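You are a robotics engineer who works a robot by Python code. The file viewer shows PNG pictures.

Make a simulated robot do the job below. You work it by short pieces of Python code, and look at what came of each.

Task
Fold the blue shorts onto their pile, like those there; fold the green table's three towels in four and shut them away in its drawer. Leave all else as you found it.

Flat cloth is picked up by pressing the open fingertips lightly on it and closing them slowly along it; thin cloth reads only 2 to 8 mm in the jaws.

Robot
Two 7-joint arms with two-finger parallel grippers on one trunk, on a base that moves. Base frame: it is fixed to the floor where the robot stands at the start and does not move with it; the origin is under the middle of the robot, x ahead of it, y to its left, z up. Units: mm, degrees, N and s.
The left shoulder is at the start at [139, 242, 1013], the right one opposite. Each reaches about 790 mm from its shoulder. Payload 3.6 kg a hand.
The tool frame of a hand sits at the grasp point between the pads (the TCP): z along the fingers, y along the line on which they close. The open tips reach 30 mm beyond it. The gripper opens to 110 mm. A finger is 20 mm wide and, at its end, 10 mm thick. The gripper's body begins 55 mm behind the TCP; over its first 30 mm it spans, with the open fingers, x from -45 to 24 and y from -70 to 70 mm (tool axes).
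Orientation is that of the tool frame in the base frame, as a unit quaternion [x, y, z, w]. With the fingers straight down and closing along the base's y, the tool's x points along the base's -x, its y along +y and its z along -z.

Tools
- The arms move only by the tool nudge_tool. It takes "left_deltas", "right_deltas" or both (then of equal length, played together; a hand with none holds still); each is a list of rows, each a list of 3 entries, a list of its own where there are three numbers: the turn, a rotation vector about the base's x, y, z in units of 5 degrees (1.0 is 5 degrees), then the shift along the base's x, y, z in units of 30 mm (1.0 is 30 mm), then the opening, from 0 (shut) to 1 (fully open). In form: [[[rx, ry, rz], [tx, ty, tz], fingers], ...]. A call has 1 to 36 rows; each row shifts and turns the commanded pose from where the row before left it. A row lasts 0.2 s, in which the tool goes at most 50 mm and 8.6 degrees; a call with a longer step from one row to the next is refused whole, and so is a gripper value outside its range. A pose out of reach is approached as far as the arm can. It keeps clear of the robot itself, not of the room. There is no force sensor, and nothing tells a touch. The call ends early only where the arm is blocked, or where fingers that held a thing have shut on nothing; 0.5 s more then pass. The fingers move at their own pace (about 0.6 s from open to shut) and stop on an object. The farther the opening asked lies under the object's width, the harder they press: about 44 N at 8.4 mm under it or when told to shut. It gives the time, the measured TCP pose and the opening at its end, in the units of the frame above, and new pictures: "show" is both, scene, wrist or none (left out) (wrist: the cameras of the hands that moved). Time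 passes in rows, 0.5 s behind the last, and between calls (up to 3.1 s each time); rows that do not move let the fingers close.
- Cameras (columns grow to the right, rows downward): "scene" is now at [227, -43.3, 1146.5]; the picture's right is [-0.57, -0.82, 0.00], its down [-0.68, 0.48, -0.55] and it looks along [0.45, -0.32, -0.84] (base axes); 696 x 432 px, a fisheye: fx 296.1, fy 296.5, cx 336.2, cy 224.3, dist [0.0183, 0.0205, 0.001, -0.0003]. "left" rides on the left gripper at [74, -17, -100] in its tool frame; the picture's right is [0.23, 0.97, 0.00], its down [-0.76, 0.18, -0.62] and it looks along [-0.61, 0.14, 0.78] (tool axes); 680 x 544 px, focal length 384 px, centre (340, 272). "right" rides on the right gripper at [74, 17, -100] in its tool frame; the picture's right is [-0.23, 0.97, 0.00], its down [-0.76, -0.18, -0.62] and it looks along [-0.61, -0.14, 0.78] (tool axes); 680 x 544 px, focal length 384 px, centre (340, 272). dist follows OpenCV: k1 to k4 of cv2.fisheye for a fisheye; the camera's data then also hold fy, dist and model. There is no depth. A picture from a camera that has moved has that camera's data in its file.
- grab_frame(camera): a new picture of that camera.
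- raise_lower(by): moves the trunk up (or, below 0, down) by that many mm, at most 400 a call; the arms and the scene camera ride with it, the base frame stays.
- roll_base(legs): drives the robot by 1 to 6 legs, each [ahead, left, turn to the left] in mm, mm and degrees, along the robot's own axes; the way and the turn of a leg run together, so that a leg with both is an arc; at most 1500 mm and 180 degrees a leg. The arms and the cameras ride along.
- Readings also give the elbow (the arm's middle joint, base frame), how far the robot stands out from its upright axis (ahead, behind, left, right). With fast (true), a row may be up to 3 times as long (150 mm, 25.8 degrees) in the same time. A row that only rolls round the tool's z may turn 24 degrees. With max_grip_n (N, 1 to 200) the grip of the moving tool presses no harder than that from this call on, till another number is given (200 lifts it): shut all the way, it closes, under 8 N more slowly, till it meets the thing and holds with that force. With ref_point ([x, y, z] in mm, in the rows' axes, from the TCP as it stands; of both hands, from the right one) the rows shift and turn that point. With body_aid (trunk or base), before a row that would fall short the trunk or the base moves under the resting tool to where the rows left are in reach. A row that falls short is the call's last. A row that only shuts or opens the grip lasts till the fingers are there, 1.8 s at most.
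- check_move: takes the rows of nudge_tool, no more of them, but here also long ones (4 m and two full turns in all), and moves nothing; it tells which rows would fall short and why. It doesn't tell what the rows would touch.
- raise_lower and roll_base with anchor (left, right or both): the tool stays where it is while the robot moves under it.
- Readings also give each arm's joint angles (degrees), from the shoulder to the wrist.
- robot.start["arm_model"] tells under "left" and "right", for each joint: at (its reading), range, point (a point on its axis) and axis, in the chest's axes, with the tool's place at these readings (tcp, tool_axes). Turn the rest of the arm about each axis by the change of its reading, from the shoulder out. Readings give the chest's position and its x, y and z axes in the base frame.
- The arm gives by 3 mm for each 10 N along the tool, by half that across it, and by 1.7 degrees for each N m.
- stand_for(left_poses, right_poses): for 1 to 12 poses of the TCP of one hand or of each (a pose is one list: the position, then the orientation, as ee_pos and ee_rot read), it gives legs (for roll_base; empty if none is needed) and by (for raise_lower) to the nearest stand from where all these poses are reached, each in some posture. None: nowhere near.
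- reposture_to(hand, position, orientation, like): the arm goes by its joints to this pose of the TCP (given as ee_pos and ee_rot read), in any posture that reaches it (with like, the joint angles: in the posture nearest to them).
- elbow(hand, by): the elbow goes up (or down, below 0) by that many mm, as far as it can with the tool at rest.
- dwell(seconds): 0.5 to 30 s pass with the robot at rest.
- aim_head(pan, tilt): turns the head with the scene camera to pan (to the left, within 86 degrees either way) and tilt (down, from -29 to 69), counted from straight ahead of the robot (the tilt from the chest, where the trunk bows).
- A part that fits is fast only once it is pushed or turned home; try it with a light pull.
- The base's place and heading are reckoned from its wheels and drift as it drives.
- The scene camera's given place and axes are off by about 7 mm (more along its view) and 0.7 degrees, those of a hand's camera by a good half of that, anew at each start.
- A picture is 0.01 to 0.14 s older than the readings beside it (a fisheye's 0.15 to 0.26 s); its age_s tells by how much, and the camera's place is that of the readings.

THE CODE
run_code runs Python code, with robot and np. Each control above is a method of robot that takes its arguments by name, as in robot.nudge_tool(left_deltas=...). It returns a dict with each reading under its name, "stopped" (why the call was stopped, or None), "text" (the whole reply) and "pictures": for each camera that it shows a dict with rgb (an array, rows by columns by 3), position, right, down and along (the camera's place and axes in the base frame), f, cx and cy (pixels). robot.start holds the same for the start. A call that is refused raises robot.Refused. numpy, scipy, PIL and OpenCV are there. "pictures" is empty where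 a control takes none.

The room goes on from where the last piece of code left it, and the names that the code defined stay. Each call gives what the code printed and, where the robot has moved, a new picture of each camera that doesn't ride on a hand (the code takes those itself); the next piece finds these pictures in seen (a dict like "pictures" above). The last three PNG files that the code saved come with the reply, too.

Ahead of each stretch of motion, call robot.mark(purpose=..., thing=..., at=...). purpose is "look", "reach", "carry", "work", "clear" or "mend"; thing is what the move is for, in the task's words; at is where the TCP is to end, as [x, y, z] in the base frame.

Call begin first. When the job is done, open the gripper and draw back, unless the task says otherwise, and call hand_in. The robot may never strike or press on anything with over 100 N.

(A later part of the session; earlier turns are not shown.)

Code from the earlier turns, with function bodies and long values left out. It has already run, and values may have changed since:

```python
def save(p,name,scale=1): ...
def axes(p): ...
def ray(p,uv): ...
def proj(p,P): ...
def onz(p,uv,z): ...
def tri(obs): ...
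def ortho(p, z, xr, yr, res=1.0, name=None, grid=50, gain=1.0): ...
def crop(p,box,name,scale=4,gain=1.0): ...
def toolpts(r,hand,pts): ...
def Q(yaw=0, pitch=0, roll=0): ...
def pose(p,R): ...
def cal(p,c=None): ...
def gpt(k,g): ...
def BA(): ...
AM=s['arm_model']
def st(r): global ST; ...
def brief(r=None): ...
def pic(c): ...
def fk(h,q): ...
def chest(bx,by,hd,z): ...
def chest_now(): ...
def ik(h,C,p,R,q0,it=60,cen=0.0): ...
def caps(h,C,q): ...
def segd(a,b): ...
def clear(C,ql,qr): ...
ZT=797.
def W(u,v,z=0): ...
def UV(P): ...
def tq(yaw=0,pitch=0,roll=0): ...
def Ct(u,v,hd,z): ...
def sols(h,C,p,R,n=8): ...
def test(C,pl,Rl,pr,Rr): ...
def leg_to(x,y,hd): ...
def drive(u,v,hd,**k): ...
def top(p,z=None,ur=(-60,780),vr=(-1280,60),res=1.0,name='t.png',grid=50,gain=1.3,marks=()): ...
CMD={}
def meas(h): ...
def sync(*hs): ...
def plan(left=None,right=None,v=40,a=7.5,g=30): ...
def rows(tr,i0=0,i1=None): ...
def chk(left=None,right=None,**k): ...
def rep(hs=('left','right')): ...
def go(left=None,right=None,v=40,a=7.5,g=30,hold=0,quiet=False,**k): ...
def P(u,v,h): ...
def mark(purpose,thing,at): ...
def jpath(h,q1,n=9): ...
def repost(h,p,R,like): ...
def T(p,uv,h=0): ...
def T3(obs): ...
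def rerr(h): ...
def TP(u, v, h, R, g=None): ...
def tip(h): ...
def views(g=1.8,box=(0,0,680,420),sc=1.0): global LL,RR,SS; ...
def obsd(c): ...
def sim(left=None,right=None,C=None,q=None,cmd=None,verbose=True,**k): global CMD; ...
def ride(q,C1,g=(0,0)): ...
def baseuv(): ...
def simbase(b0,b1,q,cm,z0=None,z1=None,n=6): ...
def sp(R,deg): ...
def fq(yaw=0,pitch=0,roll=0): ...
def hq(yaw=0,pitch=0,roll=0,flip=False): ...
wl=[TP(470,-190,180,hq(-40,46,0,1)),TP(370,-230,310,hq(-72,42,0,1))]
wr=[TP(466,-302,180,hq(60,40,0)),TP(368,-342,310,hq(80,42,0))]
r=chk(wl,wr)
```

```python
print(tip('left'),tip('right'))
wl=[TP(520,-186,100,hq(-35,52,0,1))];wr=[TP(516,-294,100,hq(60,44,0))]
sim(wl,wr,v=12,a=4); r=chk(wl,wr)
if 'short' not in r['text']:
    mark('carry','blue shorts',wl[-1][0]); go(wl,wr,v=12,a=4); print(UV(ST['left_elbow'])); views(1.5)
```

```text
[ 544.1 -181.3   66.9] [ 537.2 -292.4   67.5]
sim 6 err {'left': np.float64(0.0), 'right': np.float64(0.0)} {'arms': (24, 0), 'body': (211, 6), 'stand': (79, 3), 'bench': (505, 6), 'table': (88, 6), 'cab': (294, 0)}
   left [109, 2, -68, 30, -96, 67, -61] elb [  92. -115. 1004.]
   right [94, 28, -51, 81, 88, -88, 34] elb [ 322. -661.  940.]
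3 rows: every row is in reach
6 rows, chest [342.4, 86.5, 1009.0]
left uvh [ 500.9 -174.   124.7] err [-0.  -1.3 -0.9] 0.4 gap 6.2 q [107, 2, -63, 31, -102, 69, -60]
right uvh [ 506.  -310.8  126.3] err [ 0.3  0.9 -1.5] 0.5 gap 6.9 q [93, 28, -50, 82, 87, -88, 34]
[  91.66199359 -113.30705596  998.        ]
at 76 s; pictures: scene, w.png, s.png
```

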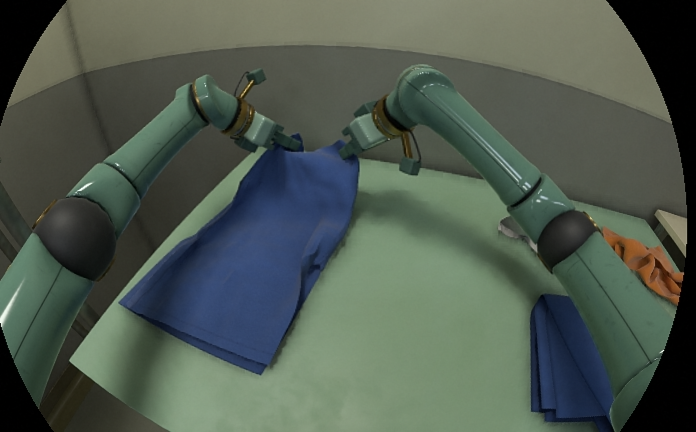

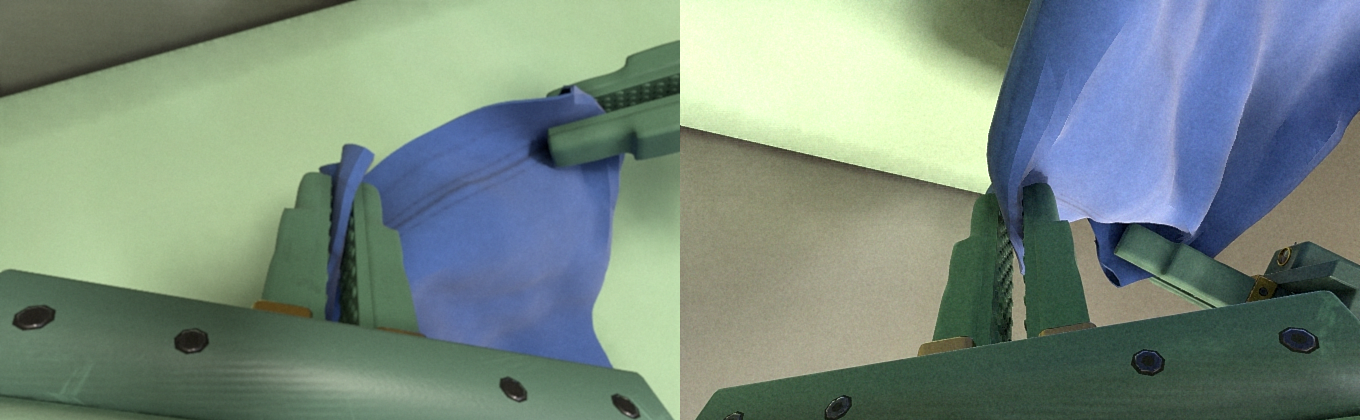

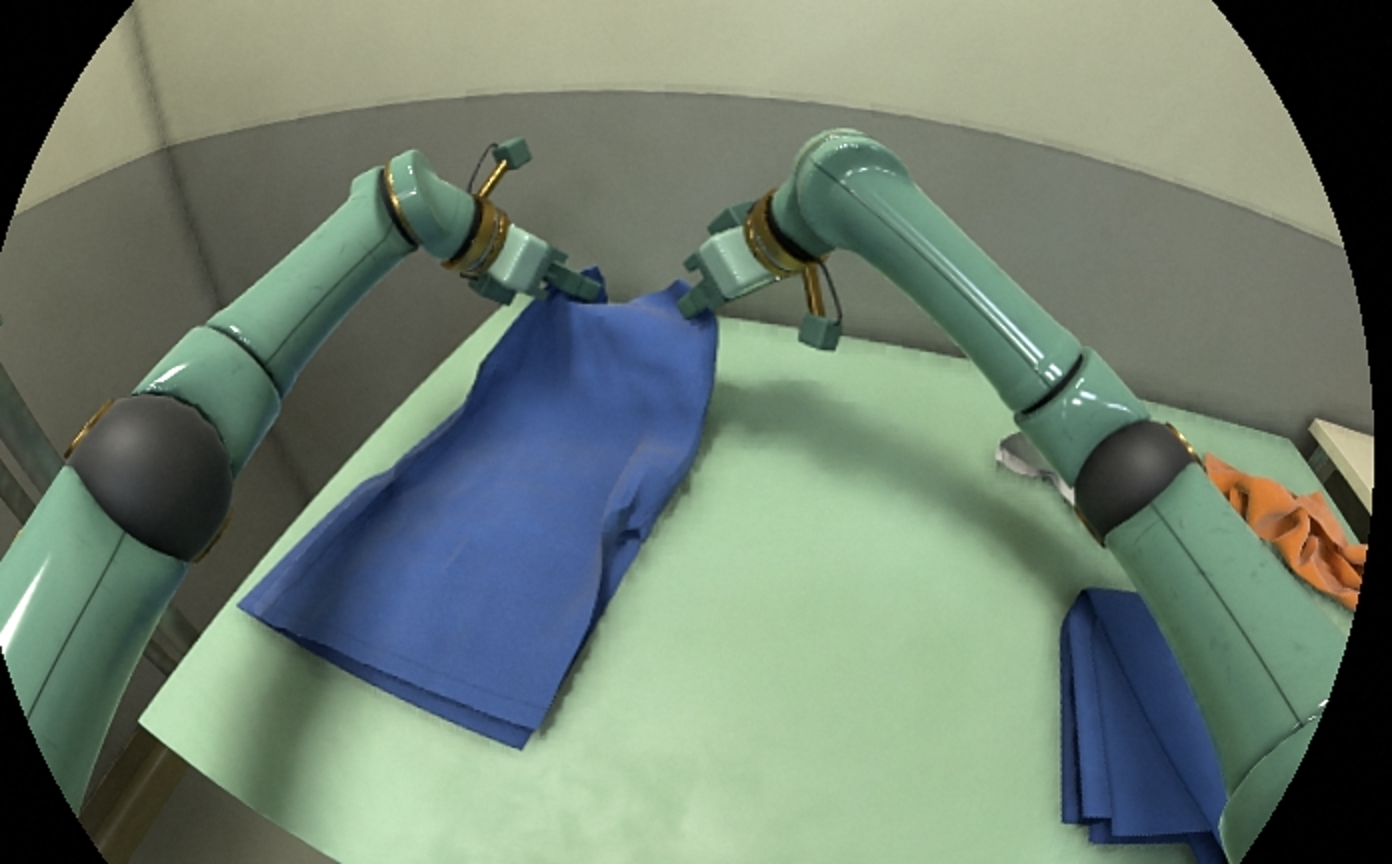

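```python
wl=[TP(470,-196,175,hq(-52,45,0,1)),TP(350,-240,310,hq(-75,38,0,1))];wr=[TP(467,-298,175,hq(70,42,0)),TP(349,-342,310,hq(82,40,0))]
sim(wl,wr,v=22); r=chk(wl,wr)
if 'short' not in r['text']:
    mark('carry','blue shorts',wl[-1][0]+[0,0,200]); go(wl,wr,v=22,a=5); print(UV(ST['left_elbow']))
    st(robot.raise_lower(by=200)); sync(); brief(); print(tip('left'),tip('right')); views(1.5)
```

```text
sim 13 err {'left': np.float64(4.6), 'right': np.float64(0.0)} {'arms': (81, 6), 'body': (161, 9), 'stand': (89, 0), 'bench': (497, 13), 'table': (86, 0), 'cab': (294, 0)}
   left [138, 2, -85, 26, -90, 128, -106] elb [  60. -133. 1150.]
   right [124, 33, -54, 92, 136, -113, 46] elb [ 318. -692. 1082.]
8 rows: left hand would fall short: row 3 (row 3: the arm is stretched; short by 35.0 mm and 6.0 degrees; another posture of the arm reaches the last pose; with body_aid the robot looks for a place from which the rows are in reach)
at 76 s; pictures: scene
```

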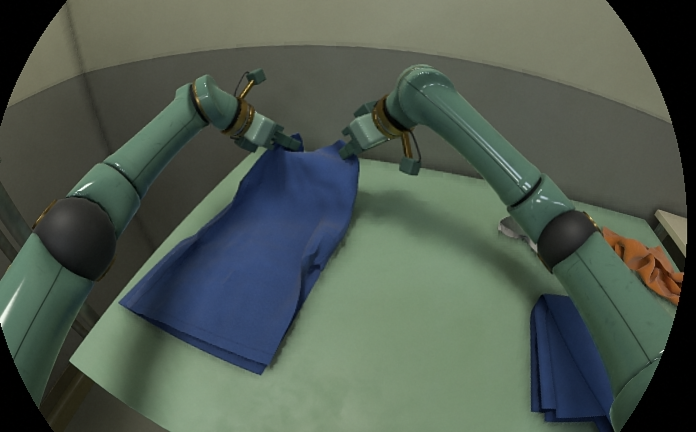

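```python
wl=[TP(435,-196,175,hq(-42,48,0,1)),TP(255,-240,325,hq(-65,42,0,1))];wr=[TP(432,-298,175,hq(68,42,0)),TP(254,-342,325,hq(82,40,0))]
q=sim(wl,wr,v=22); r=chk(wl,wr,v=22,a=5)
if 'short' not in r['text']:
    mark('carry','blue shorts',wl[-1][0]+[0,0,190]); go(wl,wr,v=22,a=5); print(UV(ST['left_elbow']))
    st(robot.raise_lower(by=190)); sync(); brief(); print(tip('left'),tip('right')); views(1.5)
```

```text
sim 16 err {'left': np.float64(0.0), 'right': np.float64(0.0)} {'arms': (81, 6), 'body': (107, 16), 'stand': (-19, 14), 'bench': (495, 11), 'table': (86, 0), 'cab': (294, 0)}
   left [132, 29, -67, 79, -88, 107, -60] elb [ -17.   -7. 1119.]
   right [131, 33, -56, 105, 140, -110, 62] elb [ 307. -696. 1116.]
16 rows: every row is in reach
STOPPED: stopped in row 2 (right hand): the arm was blocked; the commanded pose is now the measured one
time_s: 76.6
left_ee_pos: [915.8, 428.7, 926.0]
left_ee_rot: [0.869, -0.231, 0.422, 0.115]
left_finger_gap: 6.2
left_joint angles: [107.2, 2.8, -63.2, 33.4, -102.4, 69.4, -58.7]
left_elbow: [503.8, 455.9, 998.0]
right_ee_pos: [933.0, 294.4, 927.5]
right_ee_rot: [-0.505, 0.777, 0.207, 0.314]
right_finger_gap: 6.9
right_joint angles: [93.7, 27.7, -50.2, 82.3, 88.1, -88.5, 34.5]
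right_elbow: [788.0, -71.0, 938.1]
left joints allow a turn about the tool's z of: [110.0, -230.0]
right joints allow a turn about the tool's z of: [130.0, -200.0]
trunk travel left (down, up): [-122.0, 641.0]
robot x, y, heading: [232.6, 18.9, 31.5]
stands out: [830.0, 300.0, 310.0, 440.0]
chest position: [342.2, 86.3, 1009.0]
chest axes: [[0.7993, 0.4892, -0.349], [-0.522, 0.8529, -0.0001], [0.2976, 0.1822, 0.9371]]
head pan, tilt: [-9.9, 40.0]
stopped in row 2 (right hand): the arm was blocked; the commanded pose is now the measured one
left uvh [ 497.2 -175.8  129. ] err [ 250.6   46.3 -224.2] 31.2 gap 6.2 q [107, 3, -63, 33, -102, 69, -59]
right uvh [ 501.5 -311.1  130.5] err [ 250.1   49.7 -223.1] 21.8 gap 6.9 q [94, 28, -50, 82, 88, -88, 34]
Traceback (most recent call last):
  File "code43", line 4, in <module>
    mark('carry','blue shorts',wl[-1][0]+[0,0,190]); go(wl,wr,v=22,a=5); print(UV(ST['left_elbow']))
                                                     ~~^^^^^^^^^^^^^^^^
  File "code14", line 46, in go
    print(r['text']); rep(tr); sync(*tr); raise RuntimeError('stopped')
                                          ^^^^^^^^^^^^^^^^^^^^^^^^^^^^^
RuntimeError: stopped
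at 77 s; pictures: scene
```

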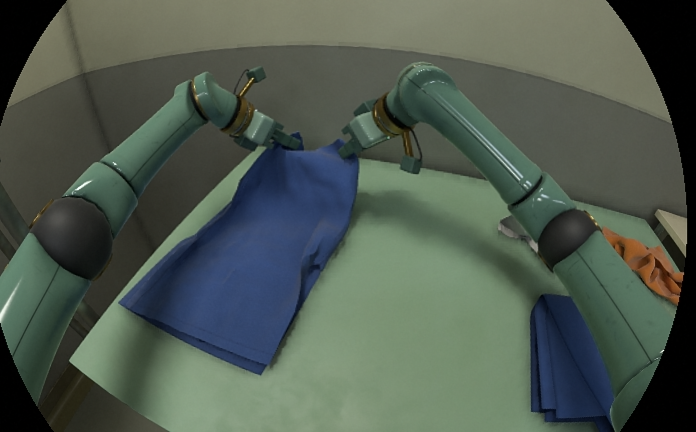

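```python
def sim(left=None,right=None,C=None,q=None,cmd=None,verbose=True,**k):
    global CMD,SIMM
    old=CMD
    if cmd: CMD={h:list(x) for h,x in cmd.items()}
    try: tr=plan(left,right,**k)
    finally: CMD=old
    C=C or chest_now(); q=dict(q) if q else {h:np.array(ST[h+'_joint angles']) for h in AM}
    N=len(next(iter(tr.values()))[0]); m={}; em={h:0 for h in tr}
    for i in range(N):
        for h,(Pp,R,G) in tr.items():
            q[h],e=ik(h,C,Pp[i],R[i],q[h],25); em[h]=max(em[h],float(e))
        d=dict(zip(('arms','body'),clear(C,q['left'],q['right'])))
        for h in AM:
            for n,x in obsd(caps(h,C,q[h])).items(): d[n]=min(x,d.get(n,1e9))
        if i==0: d0=d
        for n,x in d.items():
            if x<m.get(n,(1e9,))[0]: m[n]=(round(x),i)
    SIMM=(m,em,d0)
    if verbose:
        print('sim',N-1,'err',{h:round(e,1) for h,e in em.items()},{n:x for n,x in m.items() if x[0]<120})
        for h in tr: print('  ',h,q[h].round().astype(int).tolist(),'elb',UV(caps(h,C,q[h])[0][1]).round())
    return q
LIM={'arms':15,'body':15,'stand':30,'bench':25,'table':2,'cab':30}
def run(purpose,thing,left=None,right=None,v=40,a=7.5,g=30,lim=None,**k):
    sim(left,right,v=v,a=a,g=g); m,em,d0=SIMM; L={**LIM,**(lim or {})}
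    bad=[n for n in m if m[n][0]<min(L.get(n,10),d0[n]-2)]
    if bad: raise RuntimeError('not moved, too close: %s'%bad)
    if 'short' in chk(left,right,v=v,a=a,g=g)['text']: raise RuntimeError('not moved, out of reach')
    mark(purpose,thing,[w[0] for w in (right or [])+(left or []) if w[0] is not None][-1] if any(w[0] is not None for w in (right or [])+(left or [])) else CMD['left' if left else 'right'][0])
    return go(left,right,v=v,a=a,g=g,**k)
print(tip('left'),tip('right'))
wl=[TP(500,-200,120,hq(-37,51,0,1)),TP(435,-225,180,hq(-42,46,0,1)),TP(255,-340,325,hq(-62,36,0,1))];wr=[TP(497,-293,120,hq(62,44,0)),TP(432,-318,180,hq(68,42,0)),TP(254,-433,325,hq(82,40,0))]
run('carry','blue shorts',wl,wr,v=[8,16,22],a=5); print(UV(ST['left_elbow']))
mark('carry','blue shorts',wl[-1][0]+[0,0,190]);st(robot.raise_lower(by=190)); sync(); brief(); print(tip('left'),tip('right')); views(1.5)
```

```text
[ 516.1 -189.3  103.4] [ 511.5 -293.1  102.8]
sim 21 err {'left': 0.0, 'right': 0.0} {'arms': (71, 4), 'body': (110, 21), 'stand': (17, 15), 'table': (86, 0)}
   left [137, 17, -69, 81, -91, 103, -43] elb [  17.  -59. 1149.]
   right [133, 49, -54, 113, 151, -111, 58] elb [ 290. -782. 1104.]
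Traceback (most recent call last):
  File "code44", line 33, in <module>
    run('carry','blue shorts',wl,wr,v=[8,16,22],a=5); print(UV(ST['left_elbow']))
    ~~~^^^^^^^^^^^^^^^^^^^^^^^^^^^^^^^^^^^^^^^^^^^^^
  File "code44", line 27, in run
    if bad: raise RuntimeError('not moved, too close: %s'%bad)
            ^^^^^^^^^^^^^^^^^^^^^^^^^^^^^^^^^^^^^^^^^^^^^^^^^^
RuntimeError: not moved, too close: ['stand']
at 77 s; pictures: none, as the robot has not moved
```

```python
wl=[TP(500,-200,120,hq(-37,51,0,1)),TP(440,-235,185,hq(-42,44,0,1)),TP(285,-365,325,hq(-60,32,0,1))];wr=[TP(497,-293,120,hq(62,44,0)),TP(437,-328,185,hq(68,42,0)),TP(284,-458,325,hq(82,40,0))]
run('carry','blue shorts',wl,wr,v=[8,16,22],a=5); print(UV(ST['left_elbow']))
qq,_=simbase(baseuv(),baseuv(),{h:np.array(ST[h+'_joint angles']) for h in AM},{h:[CMD[h][0]+[0,0,190],CMD[h][1]] for h in AM},1199,1199,2); print(qq)
views(1.5)
```

```text
sim 21 err {'left': 0.0, 'right': 0.0} {'arms': (70, 5), 'stand': (39, 10), 'table': (86, 0)}
   left [140, 8, -73, 70, -93, 106, -45] elb [  36. -104. 1166.]
   right [132, 53, -54, 110, 153, -114, 53] elb [ 285. -802. 1092.]
21 rows: every row is in reach
21 rows, chest [342.3, 86.3, 1008.8]
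left uvh [ 276.6 -351.6  354.5] err [-0.6 -0.2 -0.5] 0.2 gap 6.2 q [138, 8, -69, 70, -97, 108, -45]
right uvh [ 280.  -476.4  354.1] err [-1.3  0.3  0.5] 0.5 gap 5.0 q [128, 52, -49, 111, 154, -118, 57]
[  41.38560081 -103.34240197 1157.1       ]
 base ([0, 0], (73, 177), {'stand': 257, 'bench': 488, 'table': 349, 'cab': 254}) ([0, 0], (73, 177), {'stand': 257, 'bench': 488, 'table': 349, 'cab': 254})
{'left': array([127.528692  ,  -2.40387004, -79.24693998,  39.72657584, -93.8103538 , 112.46476885, -68.94470223]), 'right': array([ 112.78384796,   45.52903836,  -54.07116259,   95.41044836,  145.8107032 , -116.14074385,   43.26999859])}
at 82 s; pictures: scene, w.png, s.png
```

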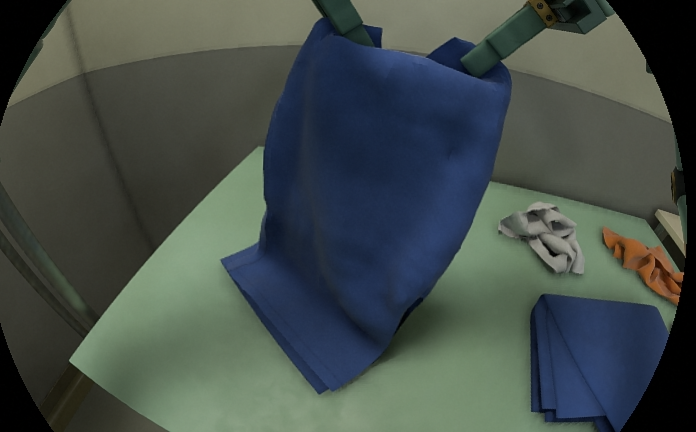

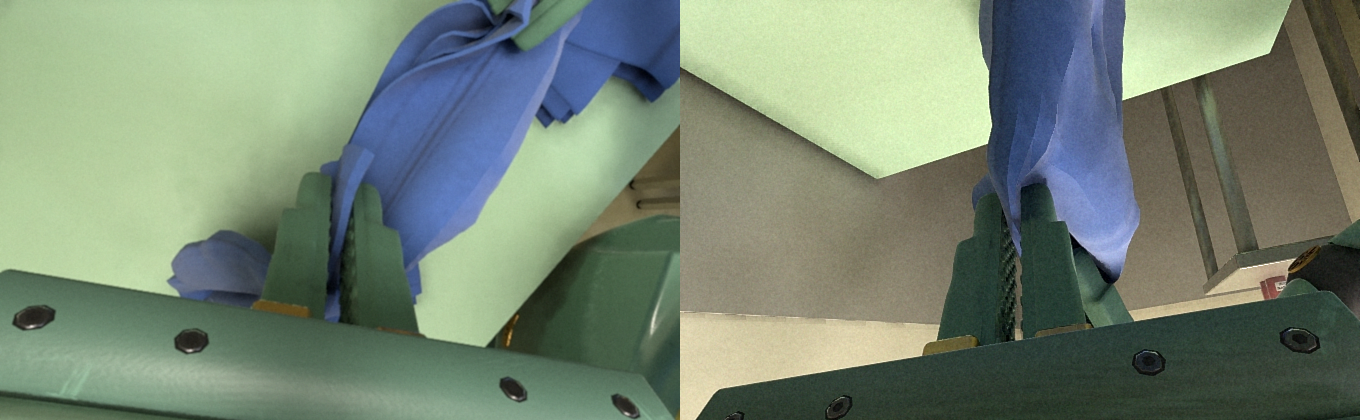

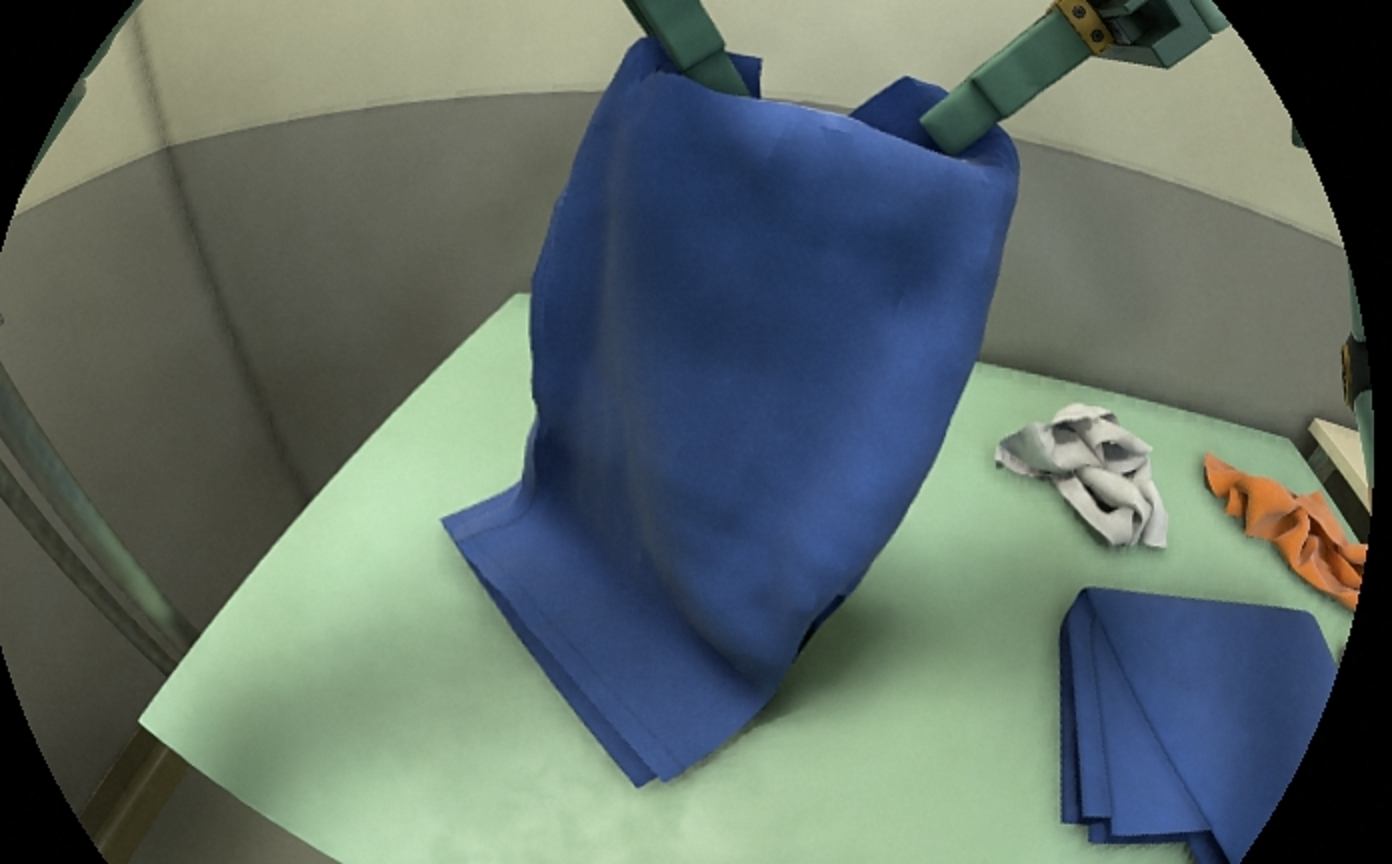

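```python
mark('carry','blue shorts',P(235,-890,550));st(robot.raise_lower(by=200)); sync()
drive(-275,-770,0); sync(); print(baseuv(),tip('left'),tip('right')); brief(); views(1.5); top(SS,ZT);
```

```text
leg [-109.1 -235.4  -26. ] want [ 204.1 -236.8] 5.5 got [205.7, -242.8, 5.3]
(np.float64(-273.9486532493665), np.float64(-776.116270530942), -0.20000000000000018) [ 247.3 -861.9  525. ] [ 205.8 -943.2  525.5]
left_ee_pos [730.1, -262.8, 1352.0]; left_finger_gap 6.2; left_joint angles [129.9, -0.7, -84.0, 43.2, -87.0, 108.7, -66.3]; right_ee_pos [690.1, -379.9, 1351.1]; right_finger_gap 5.0; right_joint angles [118.8, 48.4, -62.1, 96.6, 146.6, -109.3, 38.5]; robot x, y, heading [205.7, -242.8, 5.3]; chest position [254.4, -237.3, 1208.2]; stands out [580.0, 310.0, 300.0, 530.0]; t 87.6
at 88 s; pictures: scene, w.png, s.png, t.png
```

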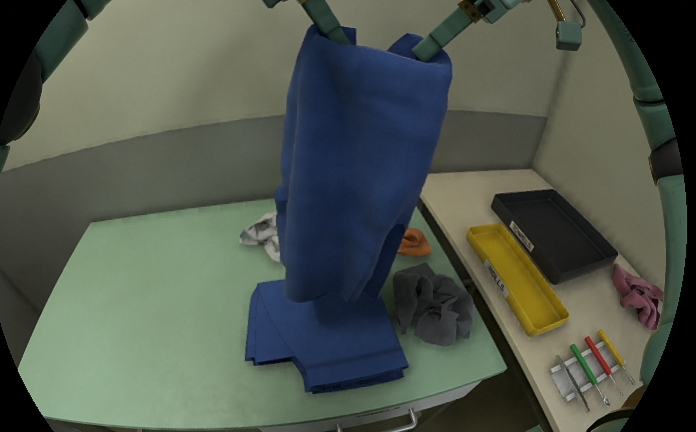

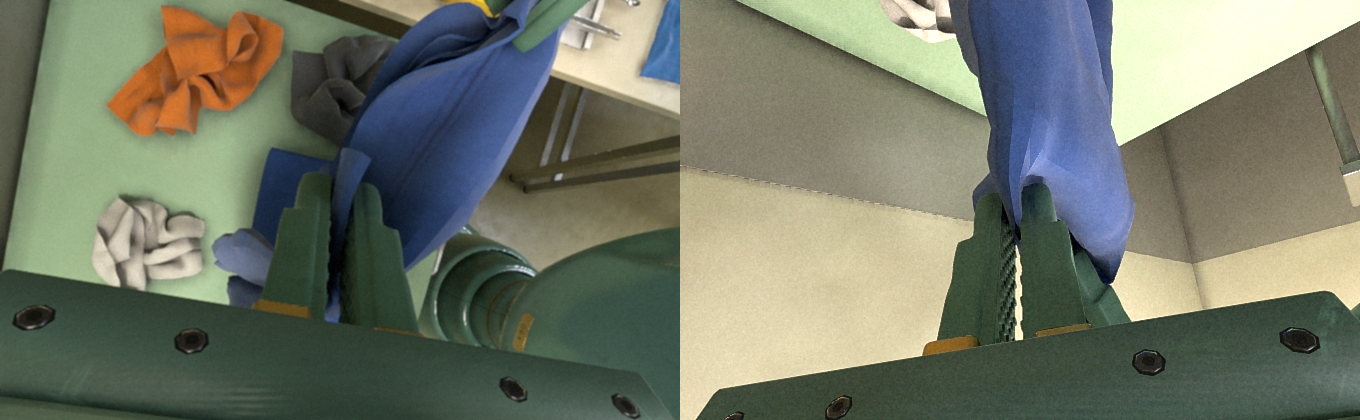

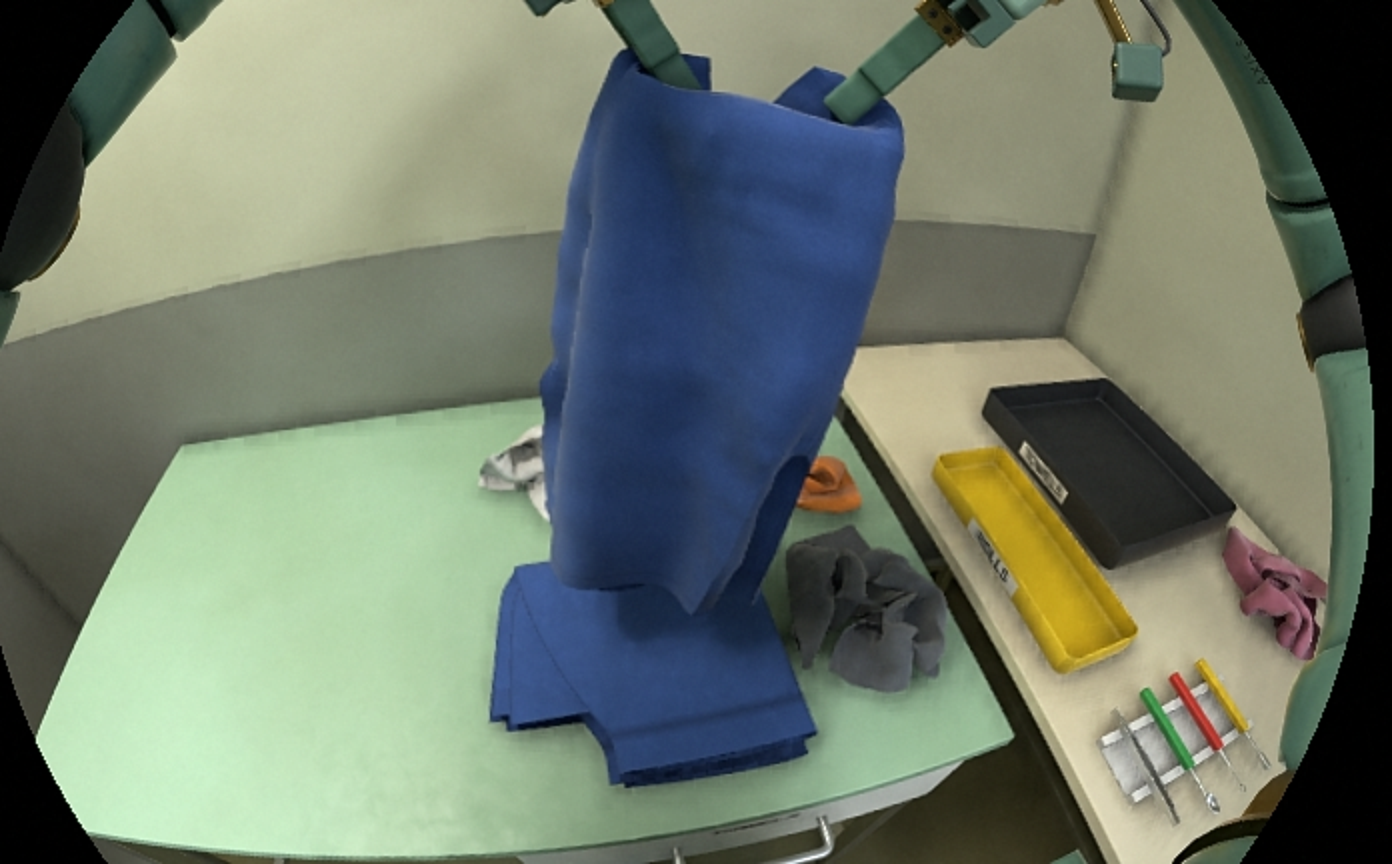

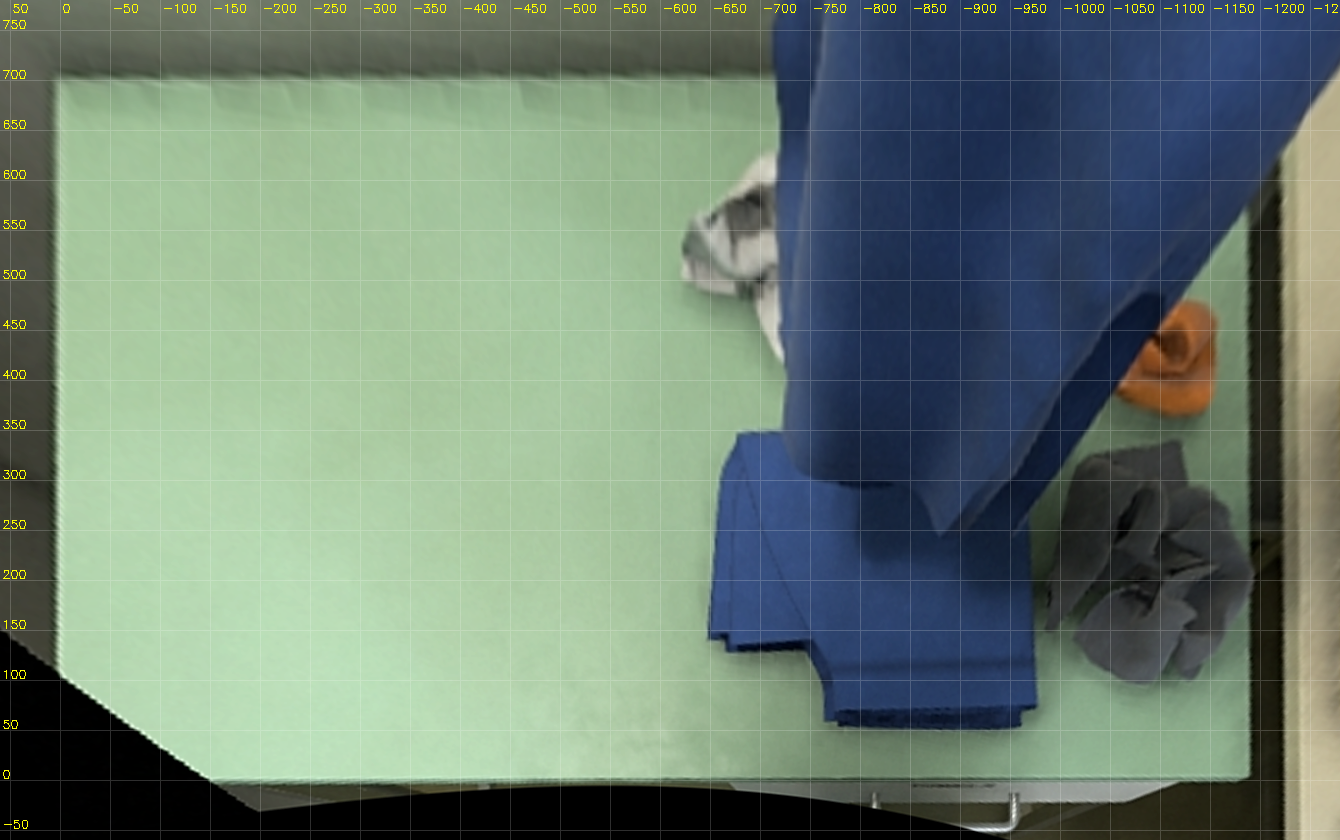

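```python
SC,LC,RC=SS,LL,RR
for h in (50,80,120,250): print(h,T(LL,[(213,246),(228,280),(230,300),(275,240)],h).tolist(),T(SS,[(346,305),(322,292),(285,293),(276,280),(377,301),(270,190)],h).tolist())
print('pile',T(SS,[(257,283),(246,360),(312,386),(408,367)],30),T(LL,[(271,148)],30))
print('corner',T(SS,[(506,368),(91,223)],3))
for z in (300,400,500,600,700): print(z,T(LL,[(420,315),(470,225),(500,310)],z-ZT).tolist())
save(LL,'l.png',2)
```

```text
50 [[373.4, -781.1], [338.8, -734.1], [328.4, -703.2], [282.6, -815.1]] [[217.8, -873.3], [260.4, -828.5], [270.1, -748.0], [309.8, -729.6], [215.4, -940.5], [681.0, -719.0]]
80 [[368.0, -784.4], [335.0, -739.6], [325.1, -710.2], [281.5, -816.7]] [[198.3, -868.4], [238.4, -826.2], [247.5, -750.3], [285.0, -733.0], [196.0, -931.8], [634.9, -723.0]]
120 [[360.7, -788.8], [330.0, -747.0], [320.7, -719.6], [280.1, -818.9]] [[172.2, -861.9], [209.0, -823.1], [217.5, -753.3], [251.9, -737.4], [170.1, -920.2], [573.5, -728.2]]
250 [[337.1, -802.9], [313.6, -771.0], [306.5, -750.0], [275.4, -826.0]] [[87.4, -840.8], [113.7, -813.1], [119.7, -763.2], [144.3, -751.9], [85.9, -882.4], [373.9, -745.3]]
pile [[ 323.5 -681.6]
 [ 129.  -656.9]
 [  60.5 -779.2]
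 [  62.4 -965. ]] [[ 325. -955.]]
corner [[    4.9 -1184.1]
 [  696.2    -1.1]]
300 [[-201.3, -670.2], [-276.2, -988.5], [-461.5, -750.4]]
400 [[-161.9, -685.4], [-230.5, -976.6], [-399.9, -758.8]]
500 [[-122.5, -700.7], [-184.7, -964.7], [-338.4, -767.3]]
600 [[-83.2, -716.0], [-138.9, -952.9], [-276.8, -775.7]]
700 [[-43.8, -731.3], [-93.2, -941.0], [-215.2, -784.1]]
at 88 s; pictures: l.png
```

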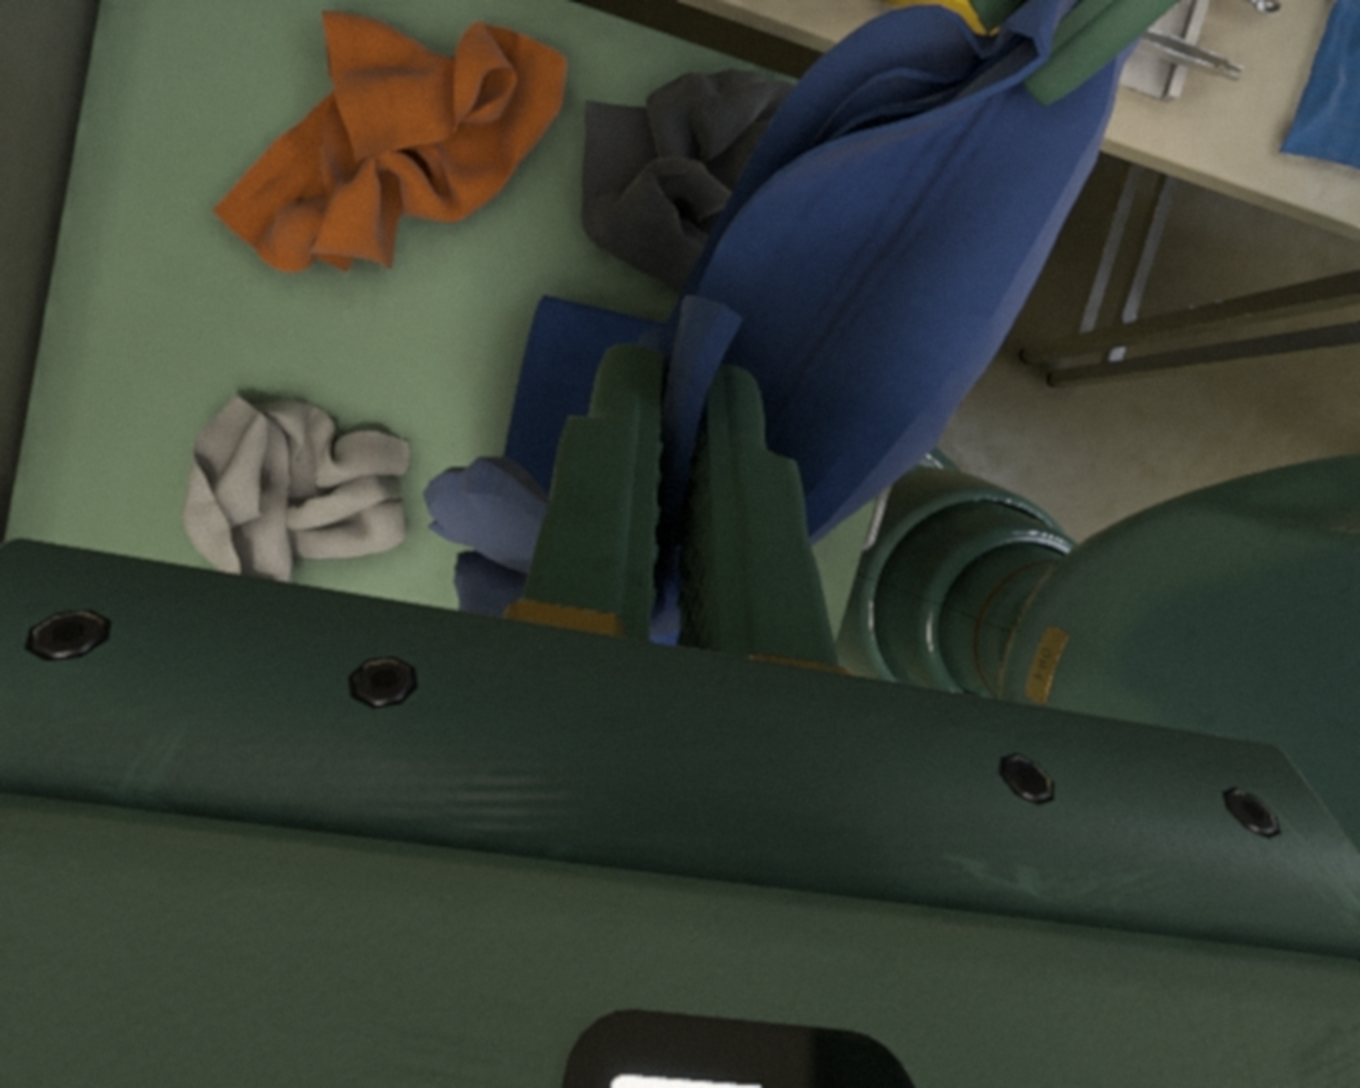

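```python
wl=[TP(115,-815,505,hq(-30,45,-10,1))];wr=[TP(128,-908,505,hq(85,40,0))]
run('carry','blue shorts',wl,wr,v=16,a=5); views(1.5)
```

```text
sim 12 err {'left': 0.0, 'right': 0.0} {'arms': (66, 4), 'body': (57, 12)}
   left [137, 24, -77, 115, -110, 89, 50] elb [  19. -432. 1400.]
   right [111, 47, -54, 102, 163, -113, 24] elb [   11. -1231.  1278.]
12 rows: every row is in reach
12 rows, chest [254.3, -236.6, 1208.2]
left uvh [  98.2 -800.5  532. ] err [-0.5  0.9 -0.1] 0.5 gap 6.1 q [138, 24, -77, 116, -110, 88, 51]
right uvh [ 125.1 -926.4  533.8] err [-1.3  0.5  0.2] 0.1 gap 5.0 q [113, 48, -56, 103, 163, -111, 22]
at 94 s; pictures: scene, w.png, s.png
```

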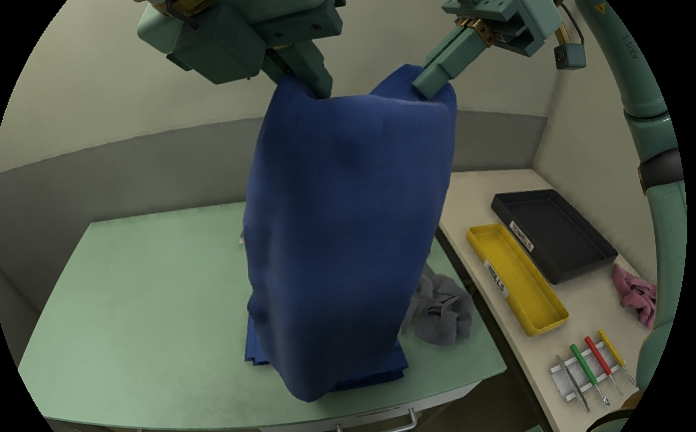

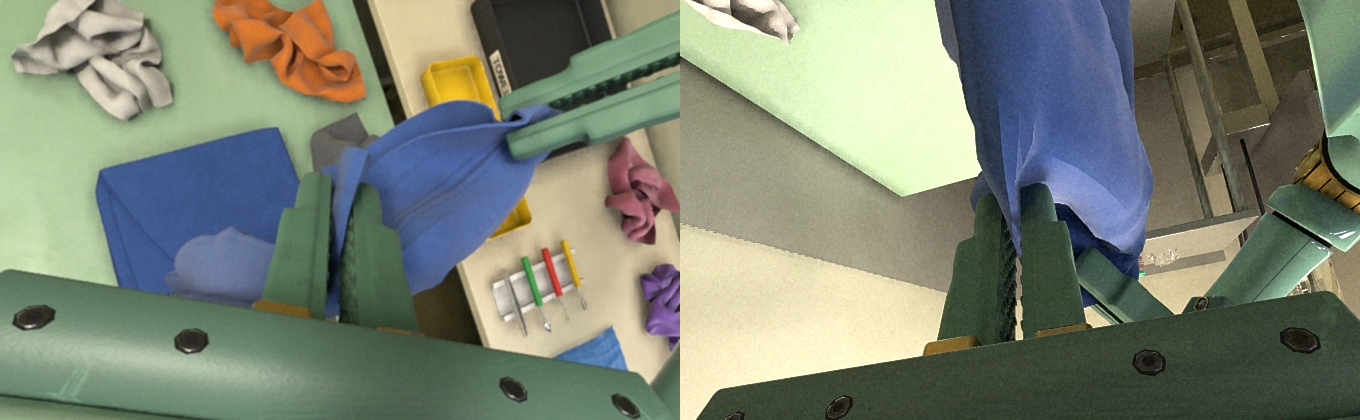

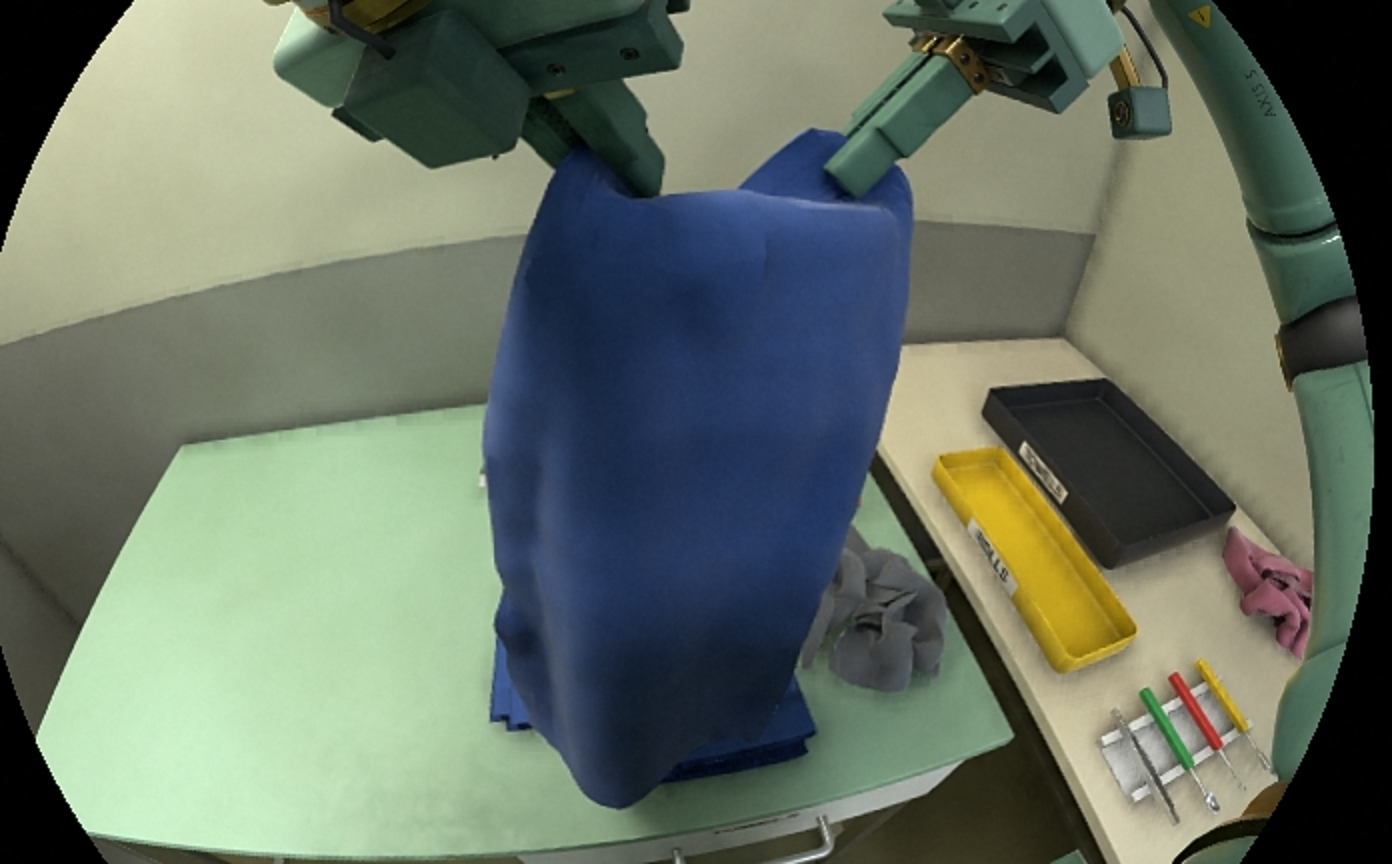

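```python
wl=[TP(150,-818,465,hq(-30,45,-10,1)),TP(250,-828,385,hq(-30,45,-10,1))];wr=[TP(162,-911,465,hq(82,40,0)),TP(257,-922,385,hq(78,40,0))]
run('work','blue shorts',wl,wr,v=20,a=5); views(1.5); crop(SS,(200,220,480,432),'c.png',4,2)
```

```text
sim 10 err {'left': 0.0, 'right': 0.2} {'arms': (74, 3), 'body': (57, 0)}
   left [121, 22, -92, 106, -121, 70, 48] elb [  70. -444. 1326.]
   right [92, 43, -54, 91, 140, -106, 7] elb [   37. -1214.  1202.]
10 rows: every row is in reach
10 rows, chest [254.8, -236.8, 1208.1]
left uvh [ 234.  -814.6  412. ] err [ 0.3 -0.1 -0.1] 0.3 gap 6.1 q [119, 22, -89, 106, -124, 72, 47]
right uvh [ 252.5 -939.6  413.2] err [-0.6  0.9 -0.4] 0.1 gap 5.0 q [94, 44, -57, 92, 141, -104, 6]
at 100 s; pictures: scene, w.png, s.png, c.png
```

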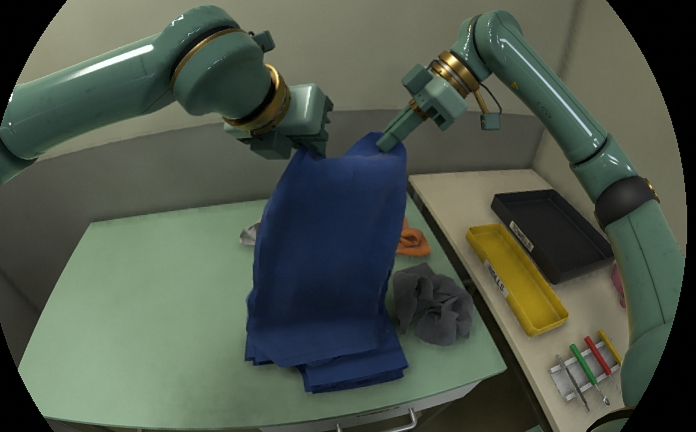

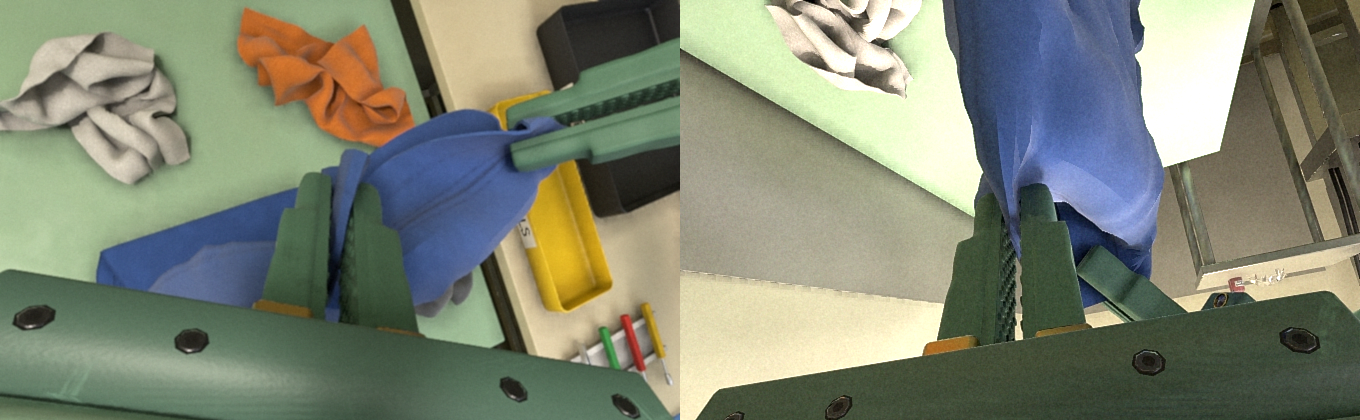

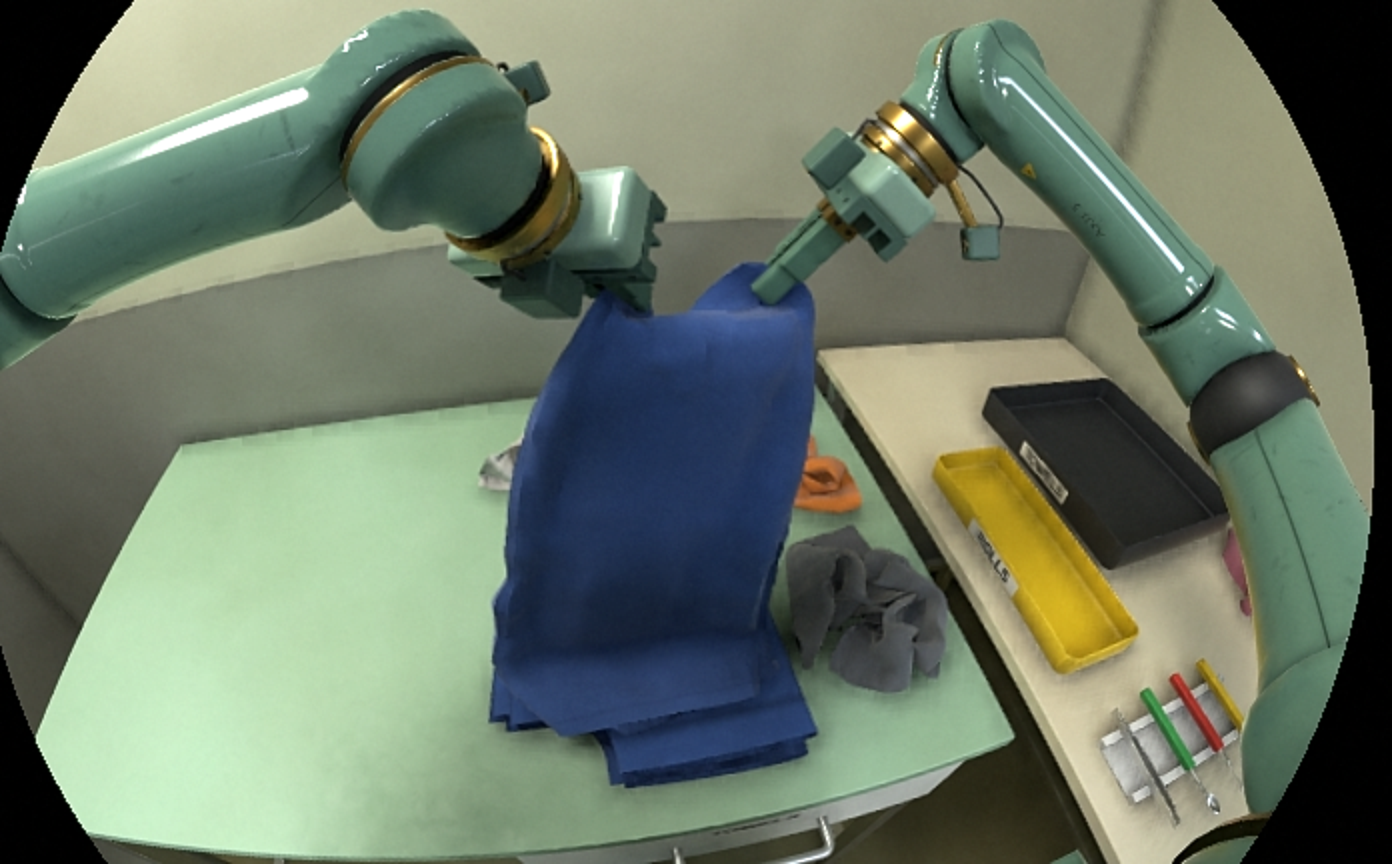

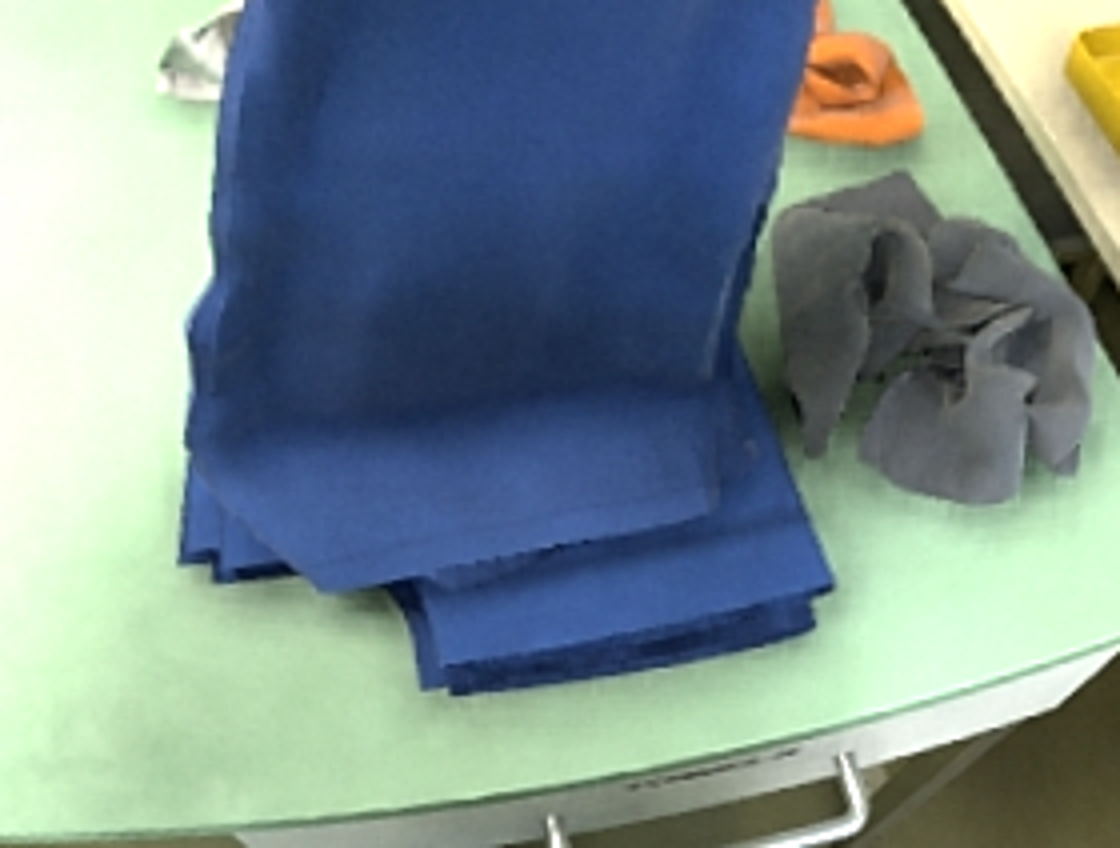

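```python
def pair(u,v,h,yl=-30,yr=80,du=12): return TP(u,v,h,hq(yl,45,-10,1)),TP(u+du,v-np.sqrt(94**2-du**2),h,hq(yr,40,0))
ps=[pair(160,-800,465),pair(105,-765,485,-22,85,22),pair(115,-780,448,-22,85,22),pair(170,-838,436,-22,85,20),pair(250,-840,385,-25,80,8)]
run('mend','blue shorts',[p[0] for p in ps],[p[1] for p in ps],v=[24,22,16,16,20],a=5); views(1.5); crop(SS,(200,220,480,432),'c.png',4,2)
```

```text
sim 22 err {'left': 0.0, 'right': 0.0} {'arms': (74, 7), 'body': (42, 10)}
   left [124, 18, -95, 104, -123, 71, 56] elb [  69. -465. 1341.]
   right [92, 44, -53, 89, 143, -109, 5] elb [   36. -1215.  1200.]
22 rows: every row is in reach
22 rows, chest [254.9, -236.7, 1208.7]
left uvh [ 233.4 -827.6  411.5] err [ 0.7  0.3 -0.6] 0.3 gap 6.1 q [122, 18, -92, 104, -126, 75, 54]
right uvh [ 254.5 -952.2  413.3] err [-0.2  0.2 -0.3] 0.2 gap 5.0 q [94, 45, -56, 90, 144, -106, 3]
at 107 s; pictures: scene, w.png, s.png, c.png
```

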